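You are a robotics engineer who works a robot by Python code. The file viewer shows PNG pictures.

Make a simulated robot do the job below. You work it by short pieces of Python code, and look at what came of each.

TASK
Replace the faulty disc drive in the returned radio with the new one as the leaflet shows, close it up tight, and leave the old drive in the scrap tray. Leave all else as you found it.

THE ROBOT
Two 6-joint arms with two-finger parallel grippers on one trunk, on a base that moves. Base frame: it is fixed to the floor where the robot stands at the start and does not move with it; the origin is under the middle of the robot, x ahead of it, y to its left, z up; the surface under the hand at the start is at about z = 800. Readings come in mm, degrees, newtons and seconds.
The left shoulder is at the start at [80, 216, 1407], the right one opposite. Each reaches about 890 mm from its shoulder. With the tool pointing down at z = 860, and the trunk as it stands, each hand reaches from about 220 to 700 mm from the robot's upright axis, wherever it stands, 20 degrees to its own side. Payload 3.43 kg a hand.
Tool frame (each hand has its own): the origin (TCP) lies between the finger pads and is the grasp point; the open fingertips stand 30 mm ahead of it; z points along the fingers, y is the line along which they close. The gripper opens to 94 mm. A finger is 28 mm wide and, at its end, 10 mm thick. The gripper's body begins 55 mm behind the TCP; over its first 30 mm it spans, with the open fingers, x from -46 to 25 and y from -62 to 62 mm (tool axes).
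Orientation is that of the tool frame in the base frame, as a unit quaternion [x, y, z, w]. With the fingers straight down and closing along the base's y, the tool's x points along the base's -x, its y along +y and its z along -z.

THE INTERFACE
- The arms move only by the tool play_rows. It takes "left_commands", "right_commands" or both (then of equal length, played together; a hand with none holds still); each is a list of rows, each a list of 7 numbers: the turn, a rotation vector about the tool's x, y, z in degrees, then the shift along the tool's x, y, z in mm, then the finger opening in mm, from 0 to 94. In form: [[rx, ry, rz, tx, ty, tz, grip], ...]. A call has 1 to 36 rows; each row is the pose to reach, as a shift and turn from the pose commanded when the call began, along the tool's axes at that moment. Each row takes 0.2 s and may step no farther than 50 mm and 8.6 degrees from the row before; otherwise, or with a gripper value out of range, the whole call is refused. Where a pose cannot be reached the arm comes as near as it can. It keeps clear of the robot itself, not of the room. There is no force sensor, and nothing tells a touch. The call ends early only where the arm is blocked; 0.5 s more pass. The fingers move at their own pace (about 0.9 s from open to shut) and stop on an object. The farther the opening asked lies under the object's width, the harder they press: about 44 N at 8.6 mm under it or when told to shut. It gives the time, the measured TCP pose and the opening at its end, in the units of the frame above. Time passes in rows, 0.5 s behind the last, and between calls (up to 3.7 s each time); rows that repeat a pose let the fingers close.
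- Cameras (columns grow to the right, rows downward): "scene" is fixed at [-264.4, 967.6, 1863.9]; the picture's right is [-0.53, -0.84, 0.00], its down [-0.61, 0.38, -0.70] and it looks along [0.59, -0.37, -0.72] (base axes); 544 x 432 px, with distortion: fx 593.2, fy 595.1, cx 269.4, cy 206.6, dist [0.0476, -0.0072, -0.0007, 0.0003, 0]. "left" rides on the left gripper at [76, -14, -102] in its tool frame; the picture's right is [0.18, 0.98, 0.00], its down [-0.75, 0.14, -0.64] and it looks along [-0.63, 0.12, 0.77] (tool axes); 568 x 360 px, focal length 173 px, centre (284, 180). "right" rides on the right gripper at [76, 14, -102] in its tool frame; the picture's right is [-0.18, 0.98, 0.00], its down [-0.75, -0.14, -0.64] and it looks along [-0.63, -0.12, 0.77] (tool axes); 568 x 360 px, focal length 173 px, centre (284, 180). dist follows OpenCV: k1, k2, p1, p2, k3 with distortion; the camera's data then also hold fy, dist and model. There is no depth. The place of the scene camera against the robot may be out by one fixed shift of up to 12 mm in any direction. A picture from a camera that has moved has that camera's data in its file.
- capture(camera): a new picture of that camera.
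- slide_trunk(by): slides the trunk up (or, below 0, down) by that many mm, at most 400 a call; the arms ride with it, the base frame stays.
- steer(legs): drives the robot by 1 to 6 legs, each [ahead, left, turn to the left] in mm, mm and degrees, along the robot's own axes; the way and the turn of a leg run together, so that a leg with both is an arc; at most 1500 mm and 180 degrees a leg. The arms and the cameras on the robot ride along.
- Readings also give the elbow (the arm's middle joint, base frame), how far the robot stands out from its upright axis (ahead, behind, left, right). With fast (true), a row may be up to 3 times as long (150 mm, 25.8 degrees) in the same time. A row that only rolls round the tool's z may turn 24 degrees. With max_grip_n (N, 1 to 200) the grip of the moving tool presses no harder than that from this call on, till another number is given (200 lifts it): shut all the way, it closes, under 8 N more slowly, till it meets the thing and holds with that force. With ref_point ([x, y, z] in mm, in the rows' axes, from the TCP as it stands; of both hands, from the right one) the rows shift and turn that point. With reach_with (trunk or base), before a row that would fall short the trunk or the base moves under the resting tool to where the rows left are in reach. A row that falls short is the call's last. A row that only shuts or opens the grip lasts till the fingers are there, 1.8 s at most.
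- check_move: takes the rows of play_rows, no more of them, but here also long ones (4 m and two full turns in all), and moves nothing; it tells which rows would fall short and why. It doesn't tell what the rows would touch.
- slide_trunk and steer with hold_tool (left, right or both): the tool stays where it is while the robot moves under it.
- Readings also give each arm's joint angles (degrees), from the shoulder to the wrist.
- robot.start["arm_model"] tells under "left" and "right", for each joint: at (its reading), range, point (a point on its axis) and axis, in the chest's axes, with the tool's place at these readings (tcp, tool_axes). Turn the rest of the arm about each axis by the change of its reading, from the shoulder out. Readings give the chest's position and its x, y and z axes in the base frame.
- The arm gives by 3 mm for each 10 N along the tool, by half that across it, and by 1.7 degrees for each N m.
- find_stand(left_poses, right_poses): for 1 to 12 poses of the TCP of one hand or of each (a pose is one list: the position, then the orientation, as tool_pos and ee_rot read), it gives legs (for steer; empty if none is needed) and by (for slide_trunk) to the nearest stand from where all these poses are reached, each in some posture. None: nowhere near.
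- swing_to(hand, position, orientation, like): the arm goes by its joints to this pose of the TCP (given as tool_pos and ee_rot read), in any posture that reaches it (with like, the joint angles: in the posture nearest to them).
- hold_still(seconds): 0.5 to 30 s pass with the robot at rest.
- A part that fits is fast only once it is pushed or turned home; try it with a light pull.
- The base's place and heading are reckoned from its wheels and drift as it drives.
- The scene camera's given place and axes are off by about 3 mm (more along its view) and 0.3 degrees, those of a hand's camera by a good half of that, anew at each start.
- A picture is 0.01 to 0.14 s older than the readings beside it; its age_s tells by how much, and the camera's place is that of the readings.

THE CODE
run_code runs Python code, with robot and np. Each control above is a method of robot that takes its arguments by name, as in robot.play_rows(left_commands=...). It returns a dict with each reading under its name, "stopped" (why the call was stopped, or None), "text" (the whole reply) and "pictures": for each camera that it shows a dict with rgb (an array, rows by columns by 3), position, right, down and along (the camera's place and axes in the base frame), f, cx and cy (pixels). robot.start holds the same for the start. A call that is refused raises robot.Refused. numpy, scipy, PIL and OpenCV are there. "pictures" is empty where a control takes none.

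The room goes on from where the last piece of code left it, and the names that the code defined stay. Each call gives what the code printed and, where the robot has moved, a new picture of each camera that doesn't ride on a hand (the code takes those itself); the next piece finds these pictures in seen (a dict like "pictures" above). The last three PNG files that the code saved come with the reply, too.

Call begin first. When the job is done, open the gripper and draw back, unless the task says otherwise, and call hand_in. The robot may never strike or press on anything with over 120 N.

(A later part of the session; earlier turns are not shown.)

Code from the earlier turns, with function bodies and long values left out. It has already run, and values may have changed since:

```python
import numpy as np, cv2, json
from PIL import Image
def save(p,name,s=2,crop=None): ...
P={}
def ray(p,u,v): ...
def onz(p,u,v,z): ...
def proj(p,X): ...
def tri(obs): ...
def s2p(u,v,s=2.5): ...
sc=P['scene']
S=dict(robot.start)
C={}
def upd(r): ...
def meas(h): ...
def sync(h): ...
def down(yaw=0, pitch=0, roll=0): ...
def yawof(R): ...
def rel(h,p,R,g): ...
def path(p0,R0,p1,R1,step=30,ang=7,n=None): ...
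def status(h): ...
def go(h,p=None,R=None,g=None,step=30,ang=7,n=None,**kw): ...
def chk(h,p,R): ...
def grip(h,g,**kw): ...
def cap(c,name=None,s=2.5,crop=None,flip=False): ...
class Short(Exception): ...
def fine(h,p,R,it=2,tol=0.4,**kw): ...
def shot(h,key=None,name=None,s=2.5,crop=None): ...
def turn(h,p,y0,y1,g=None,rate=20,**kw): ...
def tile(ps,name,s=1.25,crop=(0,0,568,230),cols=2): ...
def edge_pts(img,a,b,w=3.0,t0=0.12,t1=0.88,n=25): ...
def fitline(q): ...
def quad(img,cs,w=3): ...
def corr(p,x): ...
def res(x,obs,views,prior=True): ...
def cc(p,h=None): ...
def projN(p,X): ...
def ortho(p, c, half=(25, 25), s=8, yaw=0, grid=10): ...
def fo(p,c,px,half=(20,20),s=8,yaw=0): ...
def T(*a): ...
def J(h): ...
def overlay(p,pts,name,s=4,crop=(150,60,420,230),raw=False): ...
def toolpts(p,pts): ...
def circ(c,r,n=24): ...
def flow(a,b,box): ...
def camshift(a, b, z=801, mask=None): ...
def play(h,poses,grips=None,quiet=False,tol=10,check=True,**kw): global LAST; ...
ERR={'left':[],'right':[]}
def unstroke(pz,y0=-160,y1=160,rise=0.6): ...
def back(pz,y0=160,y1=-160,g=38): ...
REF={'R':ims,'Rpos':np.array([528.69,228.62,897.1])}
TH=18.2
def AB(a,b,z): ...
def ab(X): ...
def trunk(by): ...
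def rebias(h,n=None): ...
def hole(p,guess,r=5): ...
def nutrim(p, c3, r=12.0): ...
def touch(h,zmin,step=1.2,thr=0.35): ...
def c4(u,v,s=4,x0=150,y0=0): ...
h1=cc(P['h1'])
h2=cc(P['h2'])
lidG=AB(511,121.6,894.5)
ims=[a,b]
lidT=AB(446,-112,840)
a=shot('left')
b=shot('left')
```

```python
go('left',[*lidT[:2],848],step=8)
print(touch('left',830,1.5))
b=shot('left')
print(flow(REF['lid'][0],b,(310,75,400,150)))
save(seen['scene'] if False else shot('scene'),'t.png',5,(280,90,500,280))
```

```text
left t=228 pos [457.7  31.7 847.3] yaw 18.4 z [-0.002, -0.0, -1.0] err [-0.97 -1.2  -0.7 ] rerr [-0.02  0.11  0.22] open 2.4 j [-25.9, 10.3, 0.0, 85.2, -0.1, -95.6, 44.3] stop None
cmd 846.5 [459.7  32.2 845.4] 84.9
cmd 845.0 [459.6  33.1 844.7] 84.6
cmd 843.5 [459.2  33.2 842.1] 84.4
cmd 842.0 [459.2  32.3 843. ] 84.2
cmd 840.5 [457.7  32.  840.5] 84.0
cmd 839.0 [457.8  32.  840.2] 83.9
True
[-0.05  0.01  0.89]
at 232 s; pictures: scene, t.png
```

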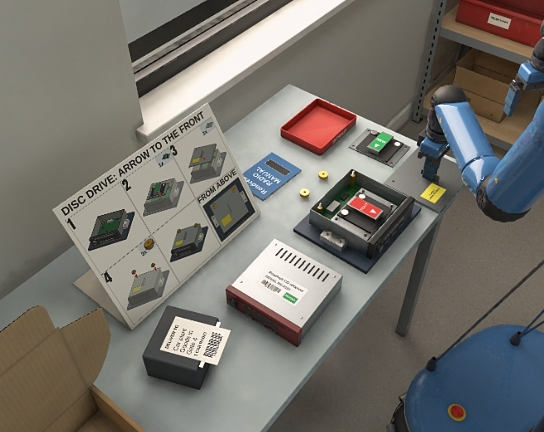

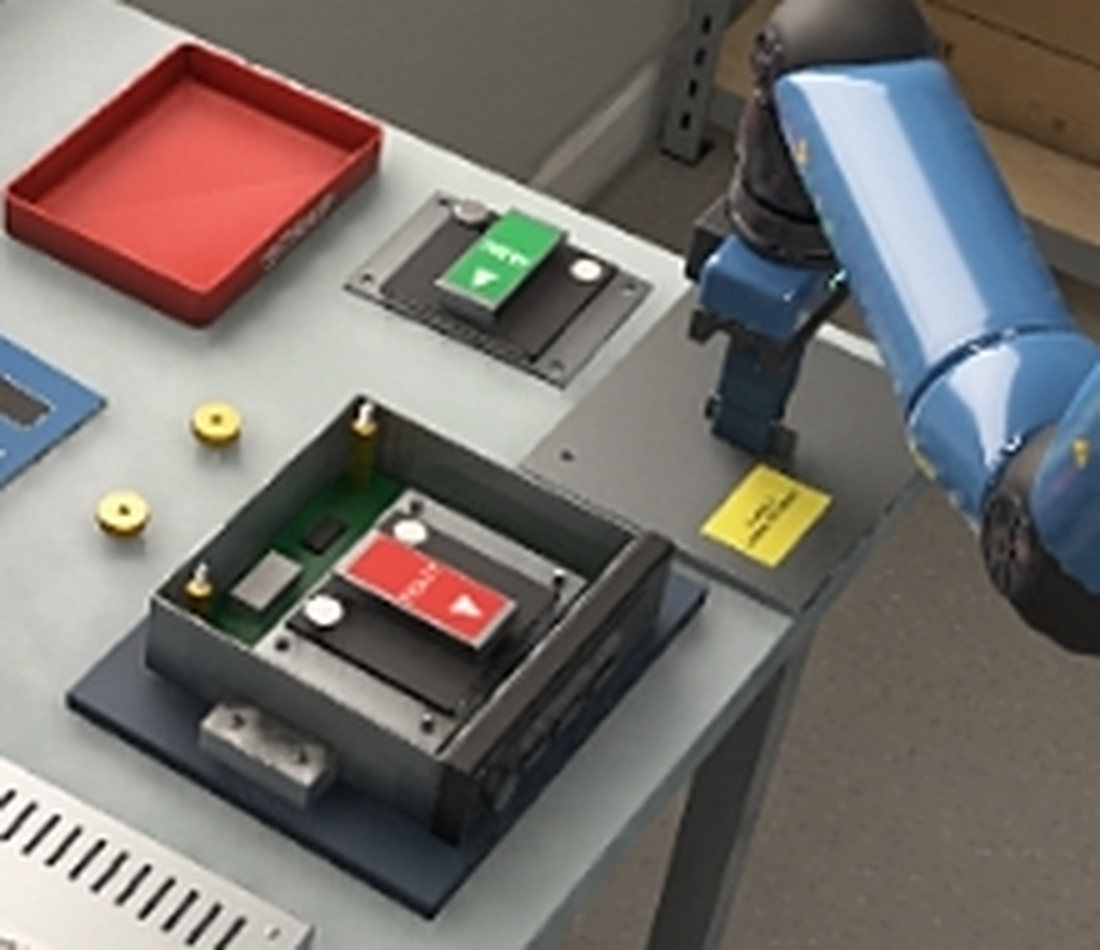

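```python
go('left',[*lidT[:2],837.8],n=1)
lidT=np.array([*lidT[:2],840.3]);go('left',lidT,n=1,quiet=True)
a=shot('left');grip('left',24);b=shot('left','lidT')
print(flow(a,b,(330,85,390,140)))
go('left',lidT+[0,0,30],step=10,quiet=True)
go('left',lidT+[0,0,90],quiet=True)
go('left',AB(500,122,930),g=94,quiet=True)
OV=[]
for yaw,pos in [(TH,AB(520,122,930)),(TH+90,AB(495,150,930)),(TH+160,AB(480,122,925)),(TH-90,AB(495,100,925))]:
    y0=yawof(C['left'][1]); y0=y0 if y0>-150 else y0+360
    turn('left',pos,y0,yaw,rate=8 if abs(yaw-y0)<100 else 20,quiet=True)
    upd(robot.hold_still(seconds=0.5));OV.append(shot('left'));status('left')
tile(OV,'t.png',2.2,(110,0,460,220),2)
```

```text
left t=232 pos [457.8  32.  840.2] yaw 18.4 z [-0.002, -0.0, -1.0] err [-0.87 -0.9   2.4 ] rerr [-0.02  0.11  0.22] open 2.4 j [-25.8, 10.4, 0.0, 83.7, -0.1, -94.1, 44.2] stop None
left t=234 pos [459.7  31.3 840.1] yaw 18.4 z [-0.002, -0.0, -1.0] err [ 1.03 -1.6  -0.2 ] rerr [-0.02  0.11  0.22] open 24.3 j [-25.8, 10.3, 0.0, 83.8, -0.1, -94.2, 44.1] stop None
[-0.15 -0.37  0.99]
left t=239 pos [456.7 277.6 930.1] yaw 18.3 z [0.0, -0.002, -1.0] err [ 0.82 -0.71  0.1 ] rerr [-0.11 -0.02  0.1 ] open 93.8 j [9.5, 5.5, 0.0, 106.1, 0.2, -111.6, 8.9] stop None
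left t=242 pos [424.  296.4 928. ] yaw 108.4 z [-0.004, -0.002, -1.0] err [ 0.61 -0.7  -2.  ] rerr [-0.12  0.23  0.19] open 93.8 j [13.3, 1.4, 0.0, 110.8, 0.0, -112.5, 95.1] stop None
left t=245 pos [418.3 265.6 926. ] yaw 178.3 z [-0.006, -0.004, -1.0] err [ 0.42 -0.22  1.  ] rerr [-0.22  0.35  0.08] open 93.8 j [8.4, -0.5, 0.0, 112.3, 0.1, -112.1, 169.9] stop None
Traceback (most recent call last):
  File "code35", line 12, in <module>
    turn('left',pos,y0,yaw,rate=8 if abs(yaw-y0)<100 else 20,quiet=True)
    ~~~~^^^^^^^^^^^^^^^^^^^^^^^^^^^^^^^^^^^^^^^^^^^^^^^^^^^^^^^^^^^^^^^^
  File "code9", line 20, in turn
    return play(h,poses,[G[h] if g is None else g]*n,**kw)
  File "code19", line 15, in play
    r=upd(robot.play_rows(**{h+'_commands':ch},**kw)); LAST=r
          ~~~~~~~~~~~~~~~^^^^^^^^^^^^^^^^^^^^^^^^^^^
Refused: row 1 steps farther than a row can; nothing moved
at 245 s; pictures: scene
```

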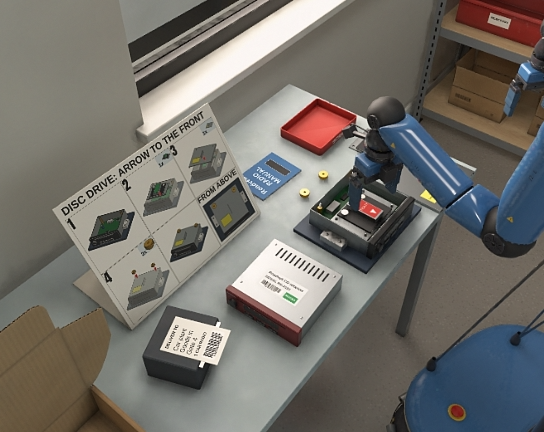

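```python
go('left',AB(495,100,925),quiet=True)
turn('left',C['left'][0],TH+160,TH-90,quiet=True)
upd(robot.hold_still(seconds=0.5));OV.append(shot('left'));status('left')
tile(OV,'t.png',2.2,(110,0,460,220),2)
```

```text
left t=250 pos [438.9 248.7 925.2] yaw -71.6 z [-0.003, -0.0, -1.0] err [-0.1 -0.9  0.2] rerr [-0.03  0.16  0.19] open 93.8 j [5.3, 2.4, 0.0, 108.9, 0.0, -111.6, -77.0] stop None
at 250 s; pictures: scene, t.png
```

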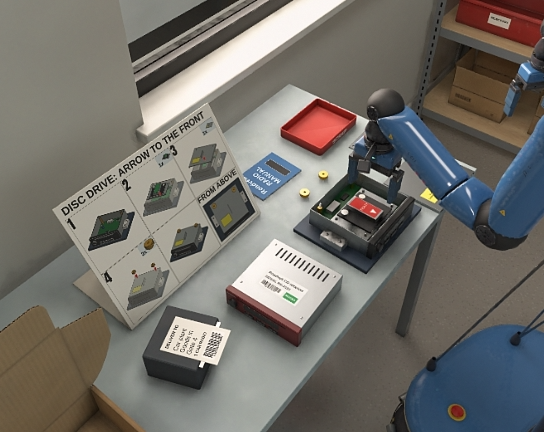

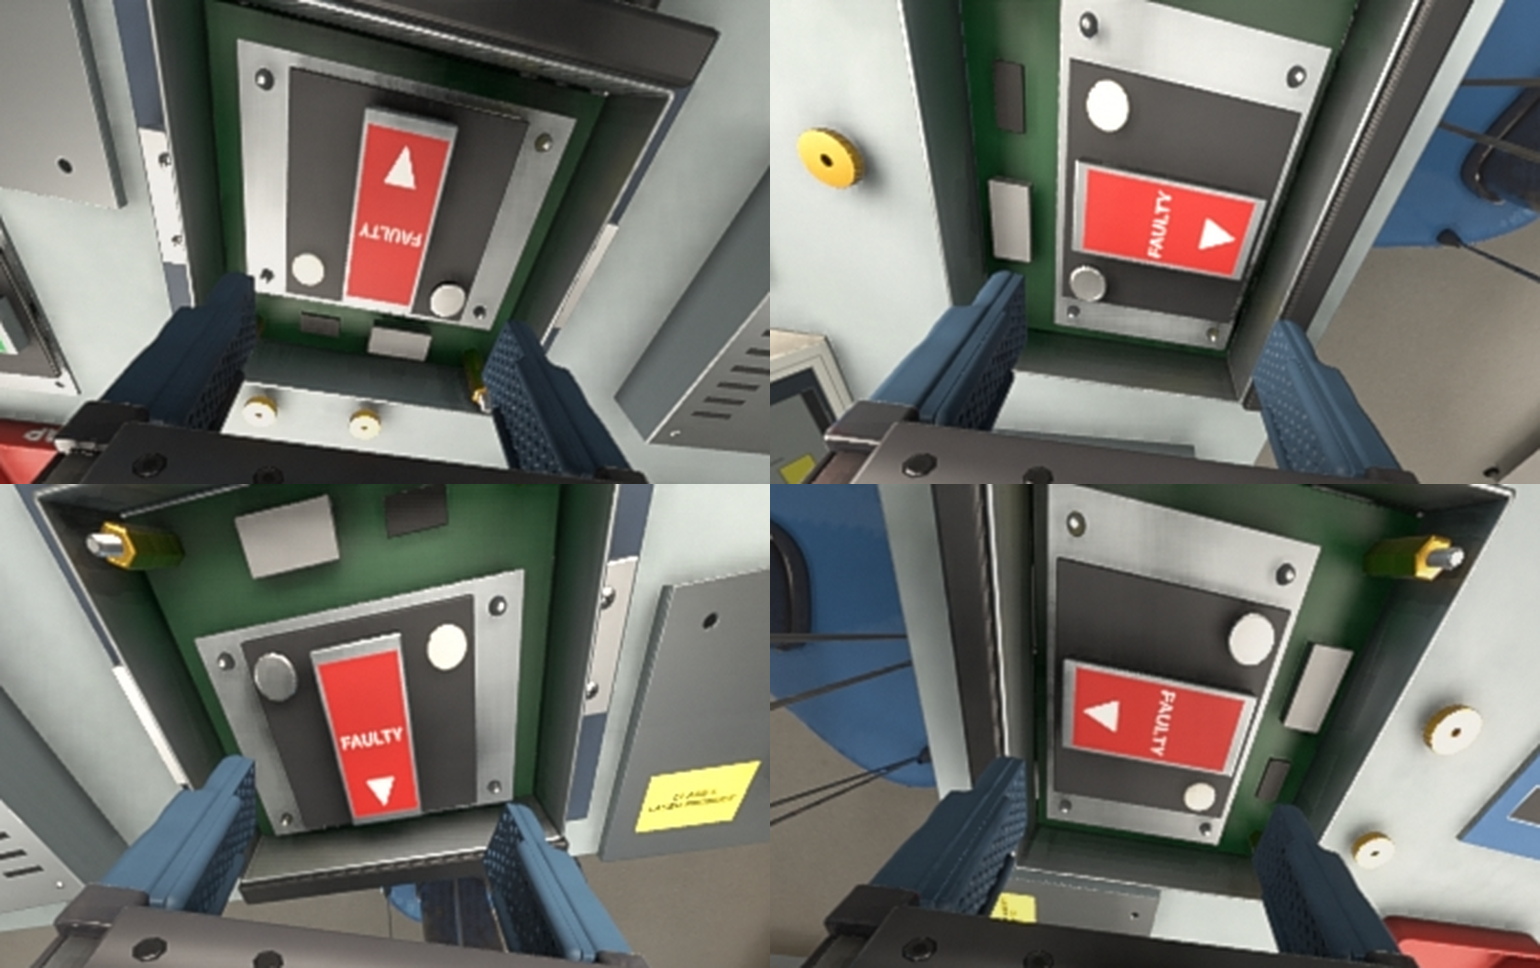

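```python
def tp(i,u,v,s=2.2,x0=110,y0=0,W=770,H=484): return ((u-(i%2)*W+.5)/s-.5+x0,(v-(i//2)*H+.5)/s-.5+y0)
def TT(vs,*a):
    X,e=tri([(cc(vs[i]),*tp(i,u,v)) for i,u,v in a]);return ab(X),np.round(e,1)
feat={'pinFR':[(0,264,79),(1,1296,76),(2,494,787),(3,1065,806)],
'pinFL':[(0,543,143),(1,1213,335),(2,286,820),(3,1076,524)],
'pinBR':[(0,266,275),(1,1088,24),(2,498,605),(3,1206,829)],
'pinBL':[(0,479,313),(1,1073,312),(2,226,662),(3,1285,575)],
'labFR':[(0,368,123),(1,1254,200),(2,417,808),(3,1074,746)],
'labFL':[(0,449,139),(1,1234,276),(2,356,819),(3,1075,664)],
'labBR':[(0,348,295),(1,1085,167),(2,397,649),(3,1223,772)],
'labBL':[(0,410,306),(1,1083,251),(2,319,664),(3,1245,699)],
'plBR':[(2,523,570),(3,1220,844)],'plBL':[(0,491,330),(1,1056,323),(2,195,638),(3,1320,547)],
'plFR':[(0,237,40),(1,1330,47),(3,1046,818)],
'bodyBR':[(1,1071,59),(2,471,594),(3,1226,817)],'bodyFR':[(0,289,67),(1,1301,113),(3,1056,789)],
'blkFR':[(0,366,108),(1,1265,199),(3,1064,747)],'blkBL':[(1,1073,252),(2,311,650),(3,1256,697)]}
for k,v in feat.items(): print(k,*TT(OV,*v))
```

```text
pinFR [453.07  62.58 833.72] [0.5 0.4 0.2 0.3]
pinFL [452.87 180.91 835.17] [0.3 0.6 0.6 0.2]
pinBR [535.    62.67 834.23] [0.4 0.1 0.1 0.3]
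pinBL [534.37 180.79 835.37] [1.  0.2 1.  0.6]
labFR [458.46 105.43 851.85] [0.6 1.  0.6 0. ]
labFL [457.16 138.25 851.97] [0.7 0.4 0.5 0.8]
labBR [529.91 105.99 852.01] [1.3 1.1 0.4 0.7]
labBL [529.4  138.57 852.33] [0.6 0.7 1.4 0.6]
plBR [545.26  54.42 836.45] [0.5 0.5]
plBL [544.51 191.3  833.14] [1.9 0.8 1.5 0.3]
plFR [443.07  52.19 832.31] [0.8 0.7 1.1]
bodyBR [541.26  74.16 838.61] [1.4 0.3 1.6]
bodyFR [447.59  73.12 835.9 ] [0.3 0.7 0.5]
blkFR [454.05 103.94 850.81] [0.6 0.4 0.4]
blkBL [534.13 140.13 850.66] [1.  1.1 0.5]
at 250 s; pictures: none, as the robot has not moved
```

```python
print(np.mean(ERR['left'][-25:],0))
go('left',AB(493.8,121.8,915),g=56,quiet=True)
turn('left',C['left'][0],TH-90,TH,quiet=True)
drvG=AB(493.8,121.8,871.5)
REF['drv']={}
for dz in (25,15,8,0):
    go('left',drvG+[0,0,dz],step=6)
    REF['drv'][dz]=shot('left')
save(REF['drv'][0],'l1.png',3.5,(90,0,480,230))
go('left',drvG+[0,0,20],step=10,quiet=True)
oldG=AB(487.7,121.8,873.5)
go('left',oldG+[0,0,20],down(TH,18),quiet=True)
go('left',oldG,step=5)
shot('left',name='l2.png',s=3.5,crop=(90,0,480,230));
```

```text
[ 0.07 -0.44 -0.18 -0.04  0.13  0.19]
left t=253 pos [430.1 267.8 895.4] yaw 18.3 z [-0.002, -0.002, -1.0] err [-0.95 -2.14 -1.1 ] rerr [-0.13  0.1   0.1 ] open 56.5 j [8.8, 0.4, 0.0, 105.9, 0.2, -106.4, 9.6] stop None
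left t=254 pos [430.5 268.8 884.8] yaw 18.3 z [-0.002, -0.002, -1.0] err [-0.55 -1.14 -1.7 ] rerr [-0.13  0.1   0.1 ] open 56.5 j [8.8, 0.3, 0.0, 104.3, 0.2, -104.7, 9.6] stop None
left t=254 pos [429.5 269.6 879.9] yaw 18.3 z [0.001, -0.004, -1.0] err [-1.55 -0.34  0.4 ] rerr [-0.23 -0.04  0.1 ] open 56.5 j [8.9, 0.1, 0.0, 103.3, 0.2, -103.4, 9.5] stop None
left t=255 pos [430.  271.7 874.3] yaw 18.4 z [0.0, 0.0, -1.0] err [-1.05  1.76  2.8 ] rerr [0.   0.   0.22] open 56.5 j [8.8, 0.0, 0.0, 102.4, 0.0, -102.4, 9.5] stop None
left t=258 pos [426.2 267.4 876.7] yaw 18.3 z [0.298, 0.098, -0.949] err [ 0.94 -0.63  3.2 ] rerr [ 0.06 -0.29  0.09] open 56.5 j [6.5, -10.9, 0.0, 112.0, -3.6, -83.3, 11.7] stop None
at 258 s; pictures: scene, l1.png, l2.png
```

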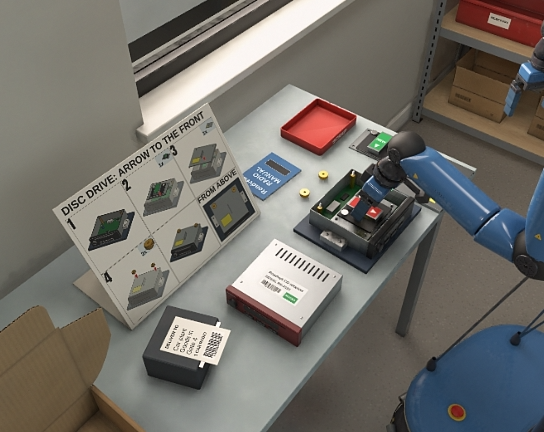

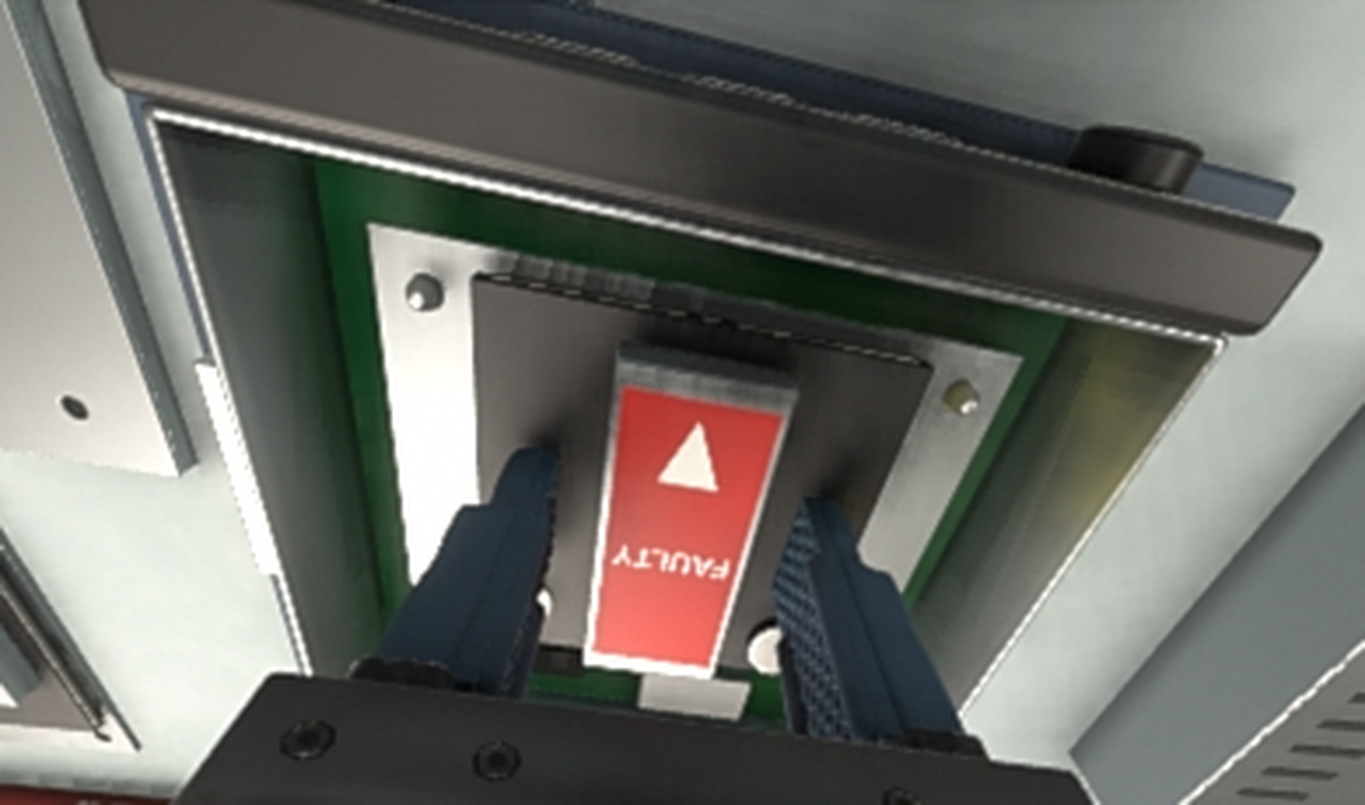

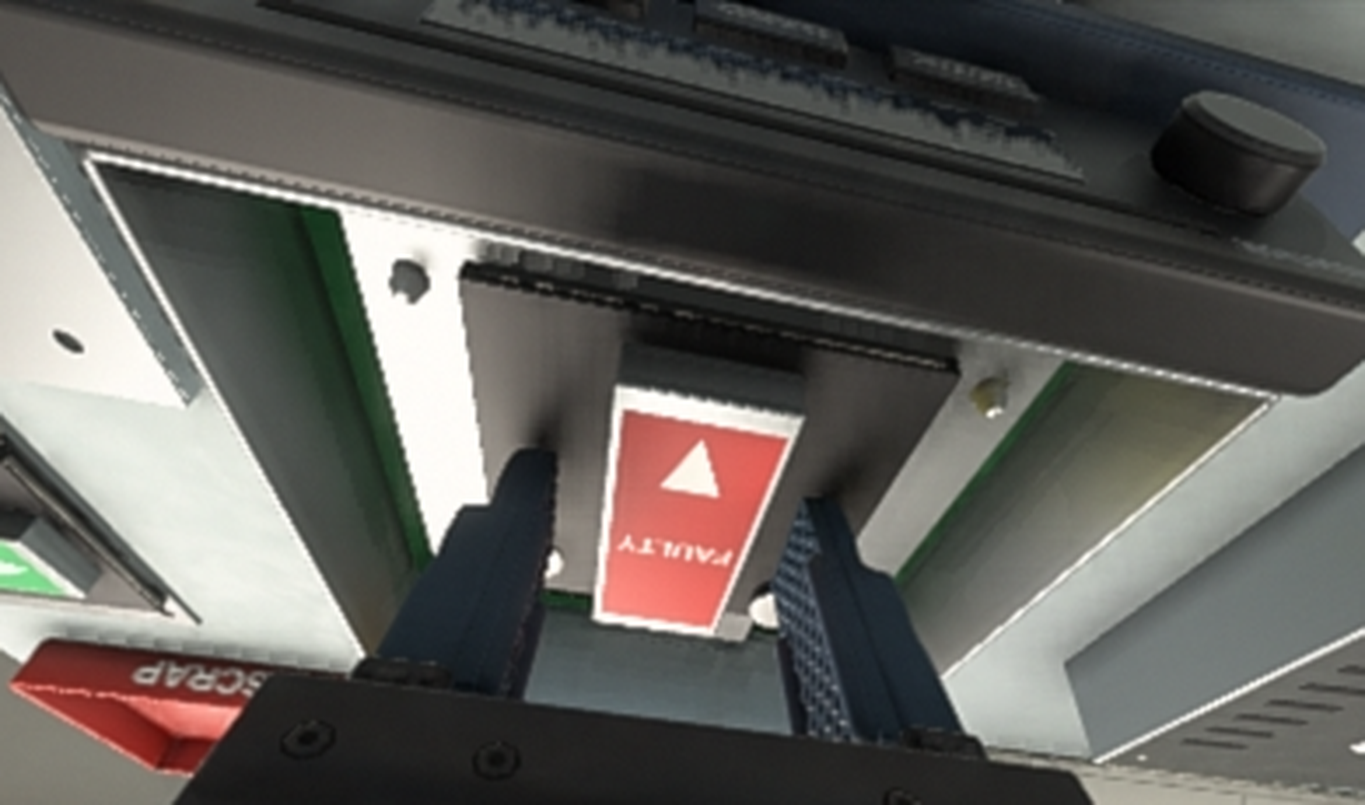

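```python
oldG=AB(488.5,121.8,877)
go('left',oldG+[0,0,3],n=1);go('left',oldG,n=2)
grip('left',0,max_grip_n=70)
ims=[shot('left')]
for dz in (2,4,6,9):
    go('left',oldG+[0,0,dz],step=1.5)
    ims.append(shot('left'));print(flow(ims[0],ims[-1],(270,112,310,170)))
tile([ims[0],ims[2],ims[3],ims[4]],'t.png',2.2,(130,30,450,220),2)
```

```text
left t=259 pos [426.1 268.7 880. ] yaw 18.3 z [0.291, 0.093, -0.952] err [0.08 0.42 0.  ] rerr [-0.23  0.13  0.07] open 56.5 j [6.6, -10.7, 0.0, 112.5, -3.5, -84.2, 11.5] stop None
left t=259 pos [425.6 267.8 876.4] yaw 18.3 z [0.291, 0.093, -0.952] err [-0.42 -0.48 -0.6 ] rerr [-0.23  0.13  0.07] open 56.5 j [6.6, -10.7, 0.0, 112.0, -3.5, -83.7, 11.6] stop None
left t=260 pos [425.7 267.7 876.4] yaw 18.3 z [0.29, 0.099, -0.952] err [-0.32 -0.58 -0.6 ] rerr [0.1  0.18 0.12] open 35.3 j [6.5, -10.6, 0.0, 111.9, -3.7, -83.8, 11.7] stop None
left t=261 pos [426.8 268.8 877.6] yaw 18.4 z [0.29, 0.099, -0.952] err [ 0.78  0.52 -1.4 ] rerr [0.08 0.18 0.23] open 35.3 j [6.5, -10.6, 0.0, 112.1, -3.7, -84.0, 11.7] stop None
[-0.06  0.02  1.  ]
left t=262 pos [425.6 267.7 880.8] yaw 18.3 z [0.29, 0.099, -0.952] err [-0.42 -0.58 -0.2 ] rerr [0.1  0.18 0.12] open 35.3 j [6.4, -10.6, 0.0, 112.4, -3.7, -84.4, 11.7] stop None
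[-0.06  0.03  1.  ]
left t=262 pos [425.3 267.7 882.3] yaw 18.3 z [0.29, 0.099, -0.952] err [-0.72 -0.58 -0.7 ] rerr [0.1  0.18 0.12] open 35.3 j [6.4, -10.6, 0.0, 112.9, -3.7, -84.8, 11.7] stop None
[-0.06  0.01  1.  ]
left t=263 pos [426.7 267.9 883. ] yaw 18.3 z [0.29, 0.099, -0.952] err [ 0.68 -0.38 -3.  ] rerr [0.1  0.18 0.12] open 35.3 j [6.4, -10.5, 0.0, 113.2, -3.7, -85.1, 11.6] stop None
[-0.05  0.03  1.  ]
at 263 s; pictures: scene, t.png
```

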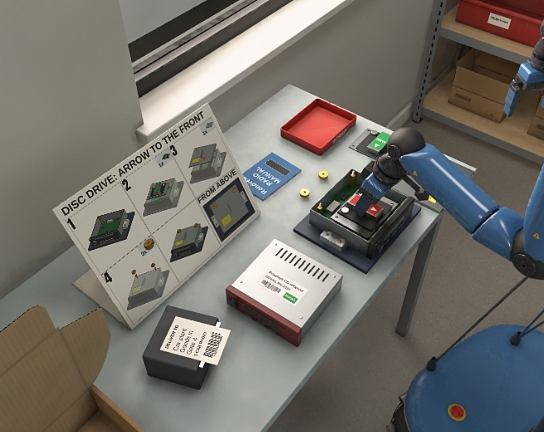

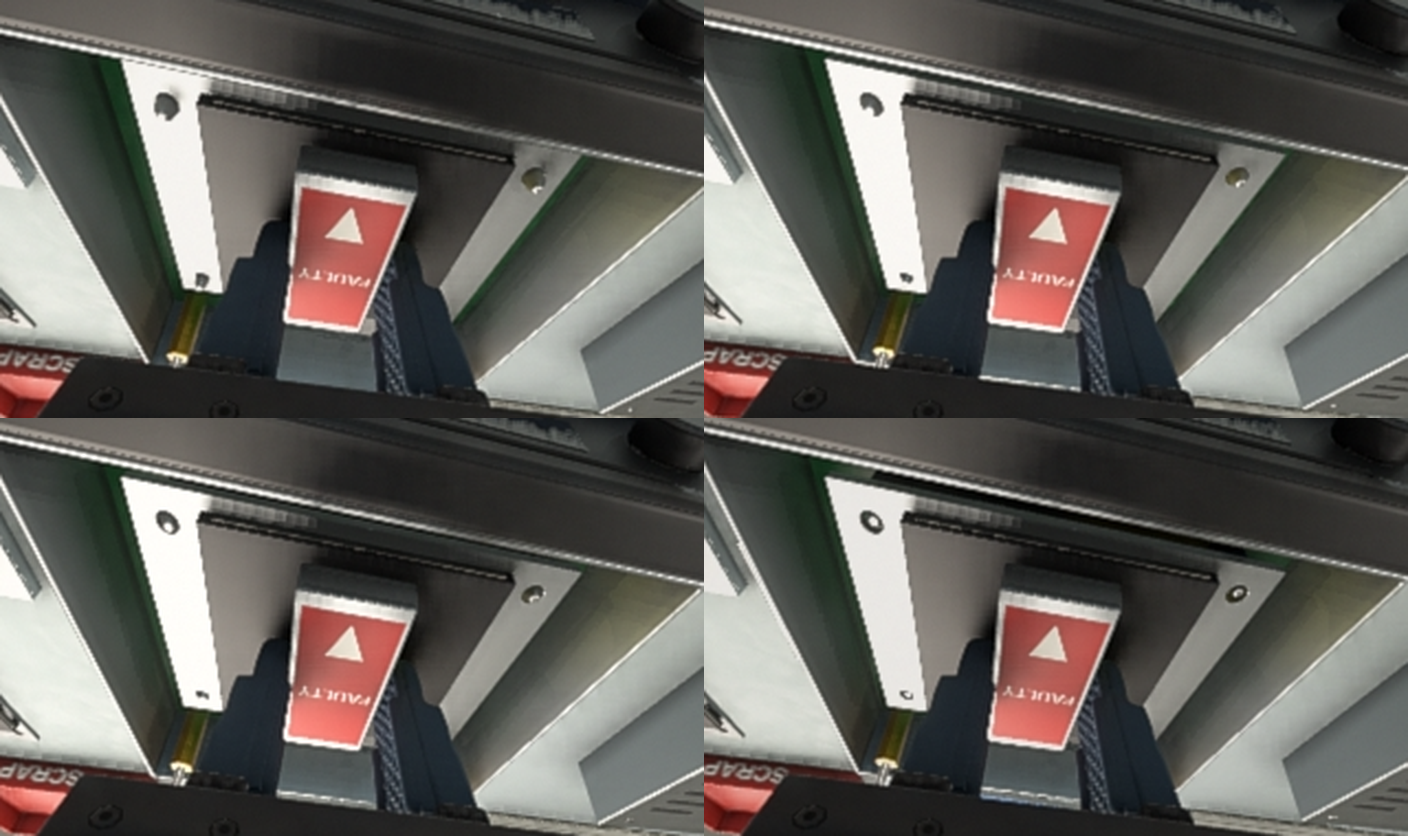

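```python
for dz in (12,16,22,32,50):
    go('left',oldG+[0,0,dz],step=4)
    ims.append(shot('left'));print(flow(ims[0],ims[-1],(270,112,310,170)))
    if ERR['left'][-1][2]<-3.6: print('held');break
tile(ims[-4:],'t.png',2.2,(130,30,450,220),2)
```

```text
left t=264 pos [426.1 266.9 888. ] yaw 18.3 z [0.29, 0.099, -0.952] err [ 0.08 -1.38 -1.  ] rerr [0.1  0.18 0.12] open 35.3 j [6.4, -10.5, 0.0, 113.8, -3.7, -85.8, 11.6] stop None
[-0.05  0.02  1.  ]
left t=264 pos [426.  268.6 893.1] yaw 18.3 z [0.29, 0.099, -0.952] err [-0.02  0.32  0.1 ] rerr [0.1  0.18 0.12] open 35.3 j [6.4, -10.5, 0.0, 114.6, -3.7, -86.5, 11.5] stop None
[-0.04  0.02  1.  ]
left t=265 pos [425.5 268.3 898.1] yaw 18.3 z [0.29, 0.099, -0.952] err [-0.52  0.02 -0.9 ] rerr [0.1  0.18 0.12] open 35.3 j [6.4, -10.3, 0.0, 115.5, -3.7, -87.7, 11.5] stop None
[-0.05  0.02  1.  ]
left t=266 pos [426.3 267.9 907.9] yaw 18.3 z [0.29, 0.099, -0.952] err [ 0.28 -0.38 -1.1 ] rerr [0.1  0.18 0.12] open 35.3 j [6.4, -10.1, 0.0, 117.1, -3.7, -89.6, 11.4] stop None
[-0.05  0.05  1.  ]
left t=267 pos [425.6 268.  926.2] yaw 18.3 z [0.29, 0.099, -0.952] err [-0.42 -0.28 -0.8 ] rerr [0.1  0.18 0.12] open 35.3 j [6.5, -9.5, 0.0, 119.9, -3.7, -92.9, 11.1] stop None
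[-0.06  0.04  0.99]
at 267 s; pictures: scene, t.png
```

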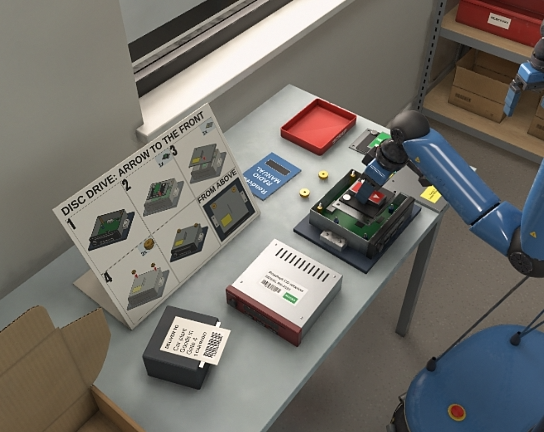

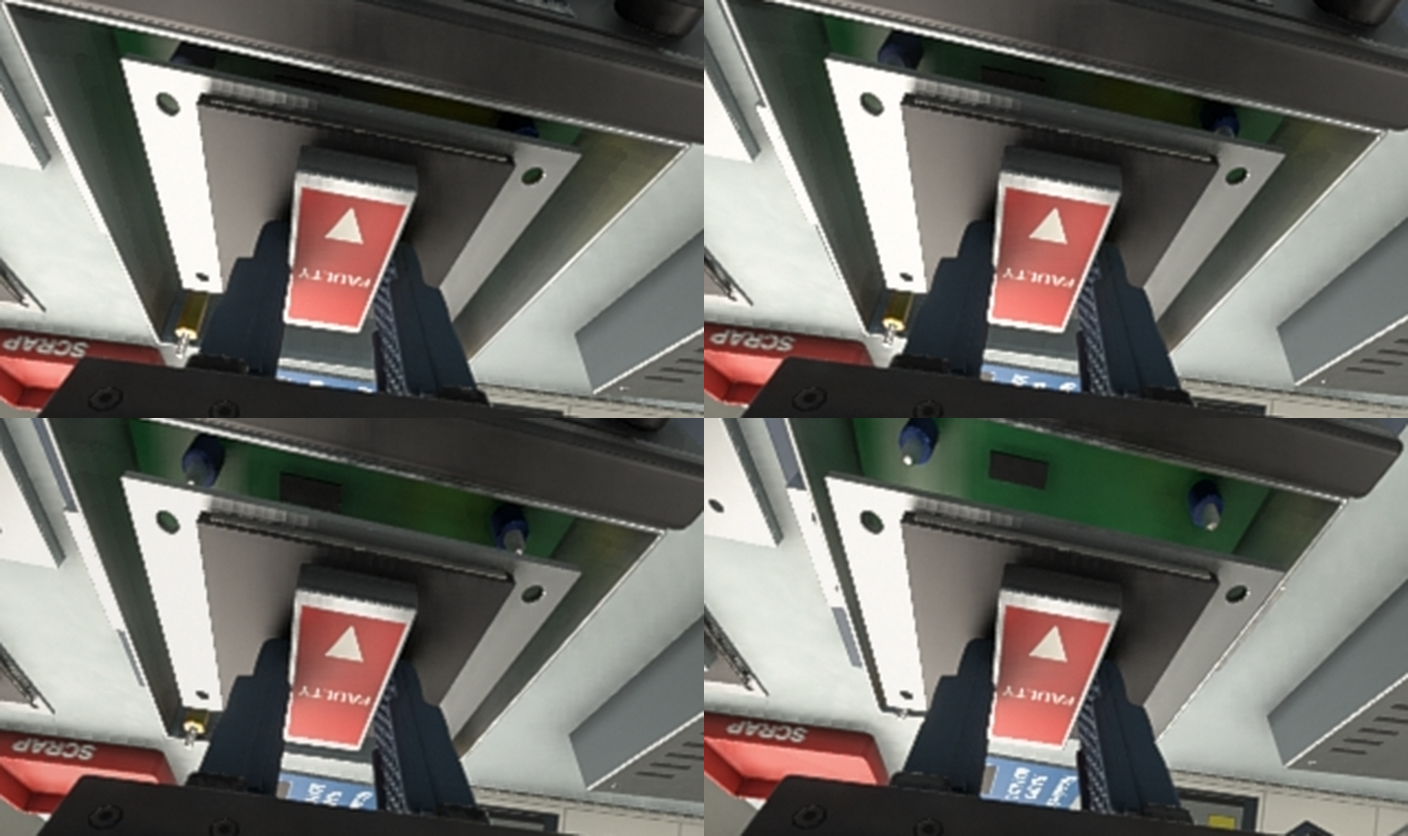

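```python
print('shelf post',onz(sc,416,120,0),onz(sc,540,170,0))
go('left',oldG+[0,0,72],step=12,quiet=True)
go('left',AB(660,20,949),step=20)
z0=S['chest position'][2]
r=upd(robot.slide_trunk(by=-160,hold_tool='left'));print(r['stopped'],z0,S['chest position'])
C['right']=(C['right'][0]+[0,0,S['chest position'][2]-z0],C['right'][1])
status('left');status('right');print(S['left_elbow'],S['right_elbow'])
chk('left',AB(777,-94,848),down(TH,18));chk('left',AB(777,-94,900),down(TH,18))
shot('left',name='l1.png');
```

```text
shelf post [1376.46 -949.84    0.  ] [  790.84 -1173.49     0.  ]
left t=271 pos [619.9 224.5 947.2] yaw 18.3 z [0.29, 0.099, -0.952] err [-0.83 -0.64 -1.8 ] rerr [0.1  0.18 0.12] open 35.3 j [-1.3, 21.4, 0.0, 85.6, -6.0, -90.1, 18.7] stop None
None 1408.7 [1.2, -0.7, 1247.7]
left t=274 pos [619.9 224.8 947.6] yaw 18.3 z [0.29, 0.099, -0.952] err [-0.83 -0.34 -1.4 ] rerr [0.1  0.18 0.12] open 35.3 j [-1.3, 31.5, 0.0, 100.7, -6.6, -115.1, 15.9] stop None
right t=274 pos [ 438.8 -259.4  778.8] yaw -20.3 z [0.0, 0.0, -1.0] err [-1.2  0.6 -0.2] rerr [ 0.    0.   -0.28] open 93.8 j [7.0, 3.2, 0.0, 111.1, 0.0, -114.4, 13.2] stop None
[301.9, 211.8, 956.2] [138.2, -221.1, 888.5]
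every row is in reach
every row is in reach
at 274 s; pictures: scene, l1.png
```

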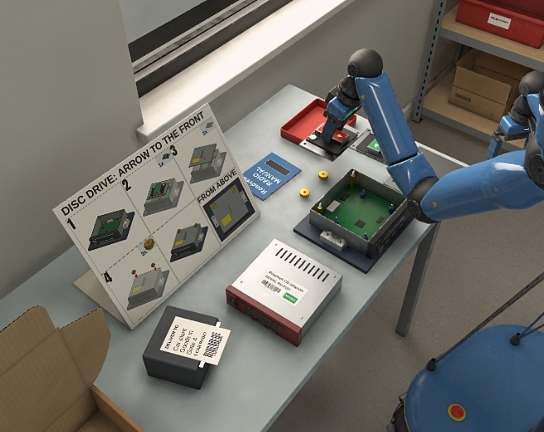

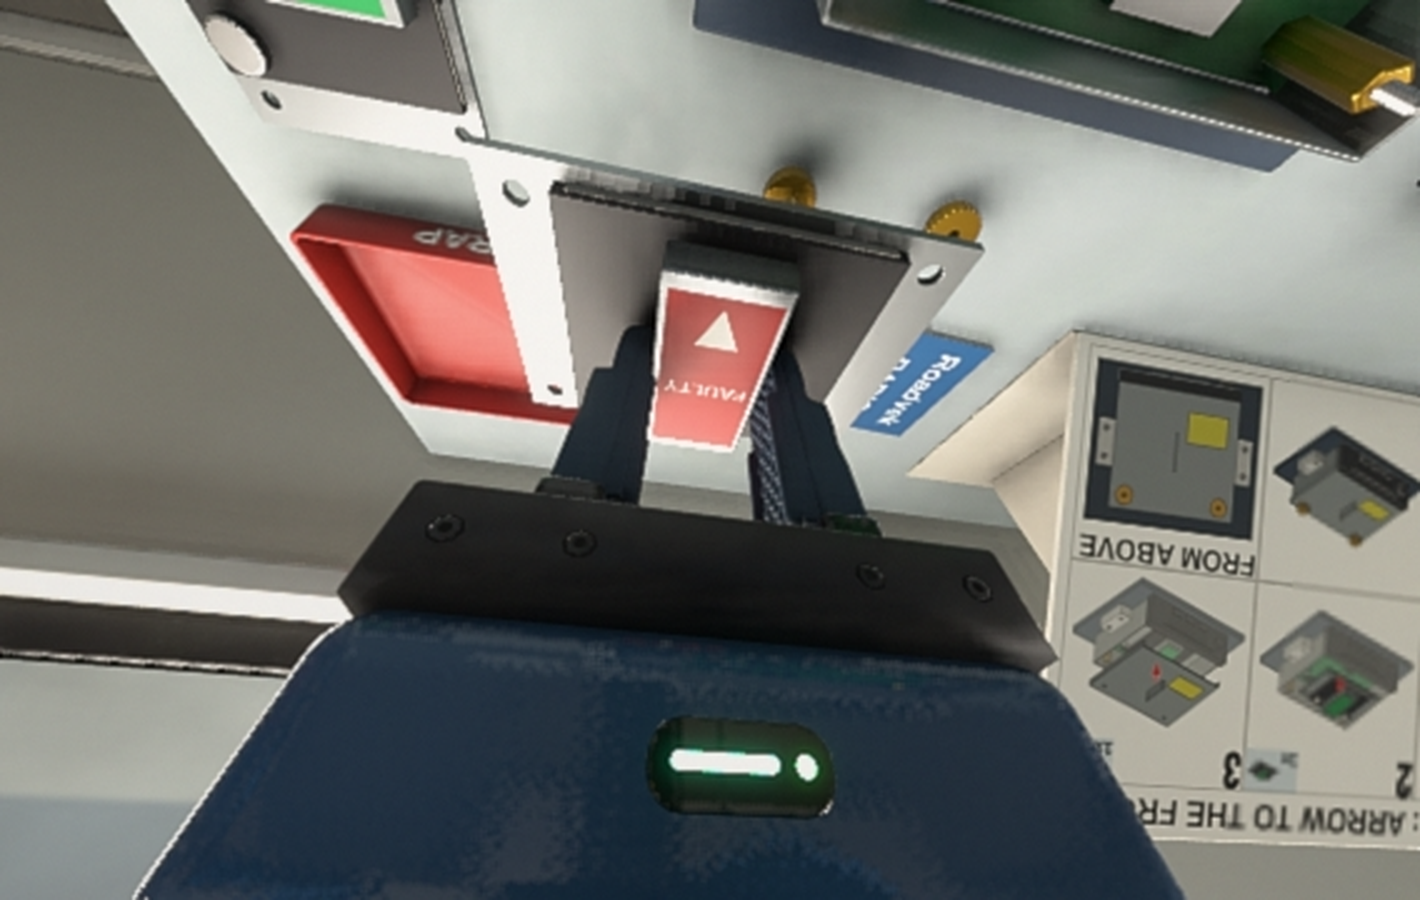

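```python
go('left',AB(740,-70,935),step=20,quiet=True)
go('left',AB(776,-94,890),step=15);print(S['left_elbow'])
p=shot('left','tr1','l1.png')
Image.fromarray(ortho(cc(p),AB(783,-94,824),(110,130),3.5,TH,20)).save('t.png')
```

```text
left t=277 pos [766.2 151.8 889.7] yaw 18.3 z [0.29, 0.099, -0.952] err [-0.34 -1.27 -0.3 ] rerr [0.1  0.18 0.12] open 35.3 j [-7.6, 53.4, 0.0, 47.2, -7.8, -84.5, 25.6] stop None
[390.4, 177.0, 1059.3]
at 277 s; pictures: scene, l1.png, t.png
```

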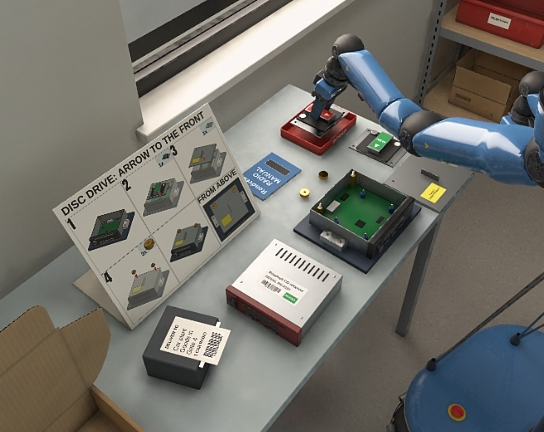

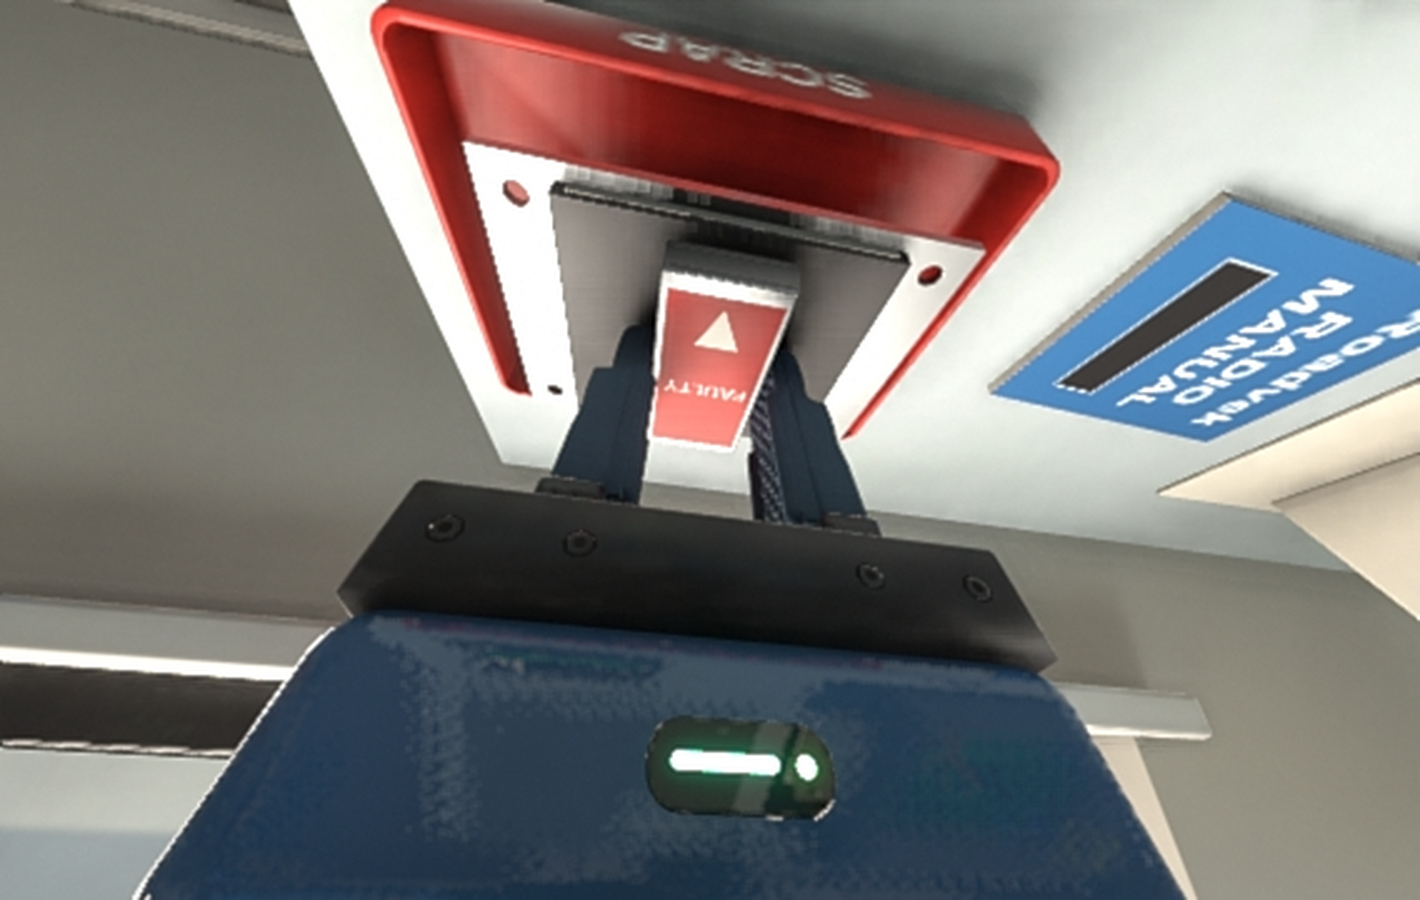

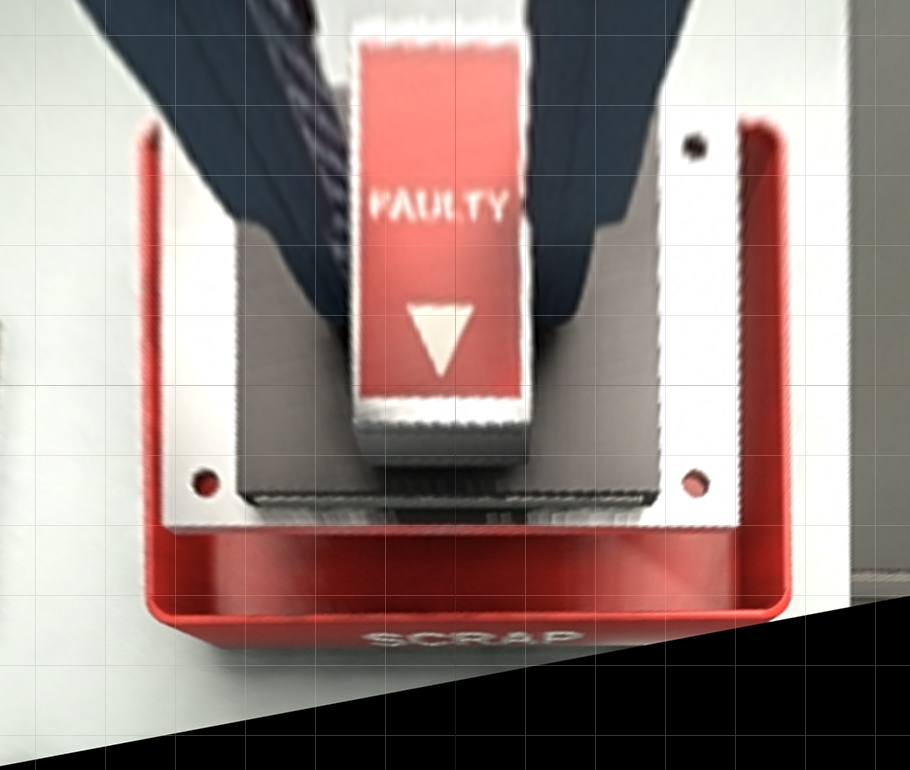

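```python
go('left',AB(779,-97,880),step=10,quiet=True)
go('left',AB(779,-97,853),step=6)
print(touch('left',838,1.5))
shot('left',name='l1.png');
```

```text
left t=280 pos [770.3 151.1 851.5] yaw 18.3 z [0.29, 0.099, -0.952] err [-0.02 -0.06 -1.5 ] rerr [0.1  0.18 0.12] open 35.3 j [-7.7, 54.7, 0.0, 38.3, -8.0, -76.9, 26.7] stop None
cmd 851.5 [770.2 151.2 850. ] 37.7
cmd 850.0 [770.5 149.7 848.4] 37.6
cmd 848.5 [770.3 151.3 847.1] 37.1
cmd 847.0 [769.7 149.8 846.7] 37.2
cmd 845.5 [769.7 149.8 846.7] 36.8
True
at 282 s; pictures: scene, l1.png
```

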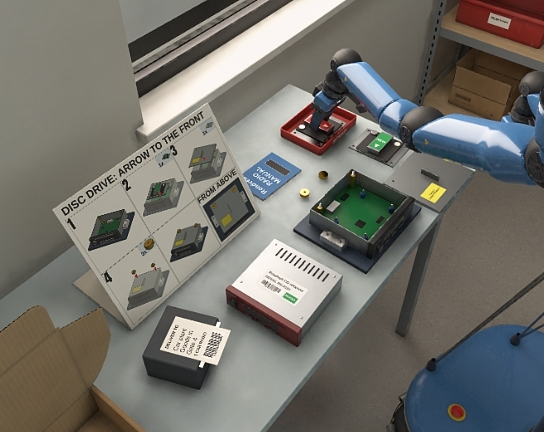

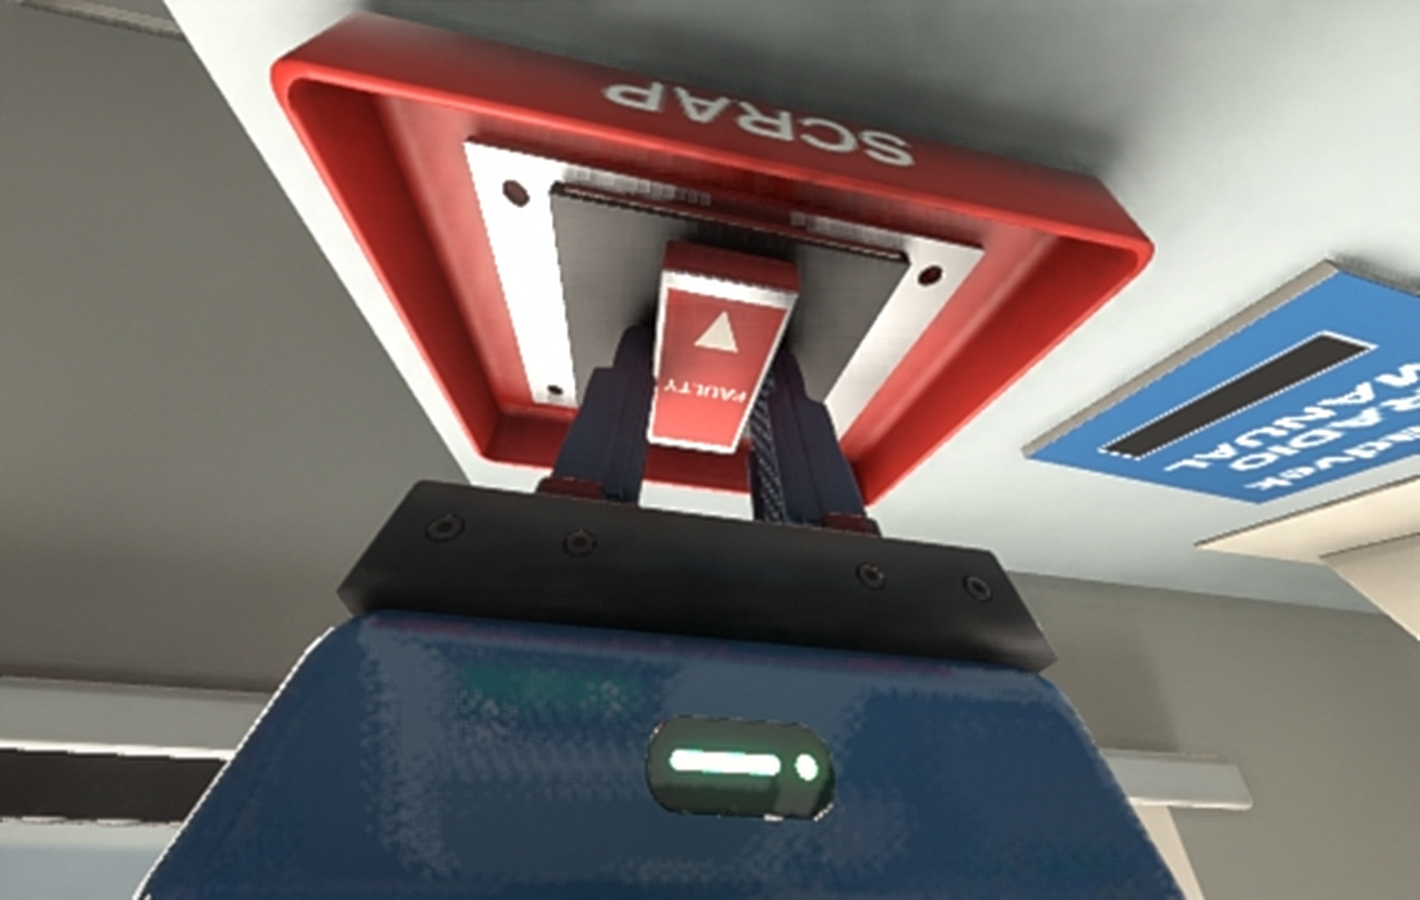

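```python
go('left',AB(779,-97,847.5),n=1,quiet=True)
grip('left',56)
go('left',AB(776,-97,880),step=10,quiet=True)
go('left',AB(720,-100,910),step=20,quiet=True)
a=shot('left')
go('left',AB(660,-100,900),step=20,quiet=True)
trunk(160)
go('left',AB(608,-120,930),down(TH),g=94,step=25)
NV=[]
y0=TH
for yaw,pos in [(TH,AB(630,-135,900)),(TH-90,AB(608,-150,890)),(TH-180,AB(590,-135,900)),(TH+90,AB(608,-120,900))]:
    go('left',pos,quiet=True);turn('left',pos,y0,yaw,quiet=True);y0=yaw
    upd(robot.hold_still(seconds=0.5));NV.append(shot('left'));status('left')
tile(NV,'t.png',2.2,(110,0,460,220),2)
```

```text
left t=284 pos [770.  149.8 846.7] yaw 18.3 z [0.293, 0.097, -0.951] err [-0.32 -1.36 -0.8 ] rerr [0.01 0.05 0.1 ] open 56.5 j [-7.7, 54.8, 0.0, 37.1, -8.0, -75.8, 26.9] stop None
chest 1247.5 [0.7, 0.8, 1405.9] None
left t=290 pos [ 659.5  109.9 1058. ] yaw 18.3 z [0.29, 0.099, -0.952] err [ 1.28 -1.24 -2.  ] rerr [0.1  0.18 0.12] open 56.5 j [-13.6, 35.2, 0.0, 84.3, -9.7, -103.9, 28.3] stop None
right t=290 pos [ 439.6 -260.3  939.3] yaw -20.1 z [0.0, 0.0, -1.0] err [-0.4 -0.3  0.3] rerr [ 0.    0.   -0.15] open 93.8 j [7.1, 3.3, 0.0, 111.3, 0.0, -114.7, 13.1] stop None
left t=292 pos [615.8  76.6 930.1] yaw 18.4 z [0.0, 0.0, -1.0] err [0.74 0.7  0.1 ] rerr [ 0.   -0.    0.22] open 93.9 j [-14.7, 34.1, 0.0, 64.2, 0.0, -98.3, 33.2] stop None
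left t=294 pos [640.1  67.3 899.8] yaw 18.4 z [0.0, 0.0, -1.0] err [-0.55 -1.22 -0.2 ] rerr [0.   0.   0.22] open 93.9 j [-14.8, 40.5, 0.0, 47.6, 0.0, -88.0, 33.3] stop None
left t=297 pos [624.7  46.1 890.4] yaw -71.8 z [-0.003, -0.0, -1.0] err [ 0.27 -1.3   0.4 ] rerr [-0.03  0.16  0.03] open 93.9 j [-17.2, 38.7, 0.0, 48.9, 0.1, -87.7, -54.6] stop None
left t=299 pos [603.8  56.4 898.6] yaw -161.8 z [0.0, 0.0, -1.0] err [ 1.15  0.37 -1.4 ] rerr [ 0.    0.   -0.03] open 93.9 j [-17.0, 32.9, 0.0, 60.9, 0.1, -93.9, -144.8] stop None
left t=304 pos [615.6  75.1 899.3] yaw 108.6 z [-0.002, -0.003, -1.0] err [ 0.54 -0.8  -0.7 ] rerr [-0.19  0.13  0.35] open 93.9 j [-14.6, 34.4, 0.0, 58.4, 0.3, -92.9, 123.1] stop None
at 304 s; pictures: scene, t.png
```

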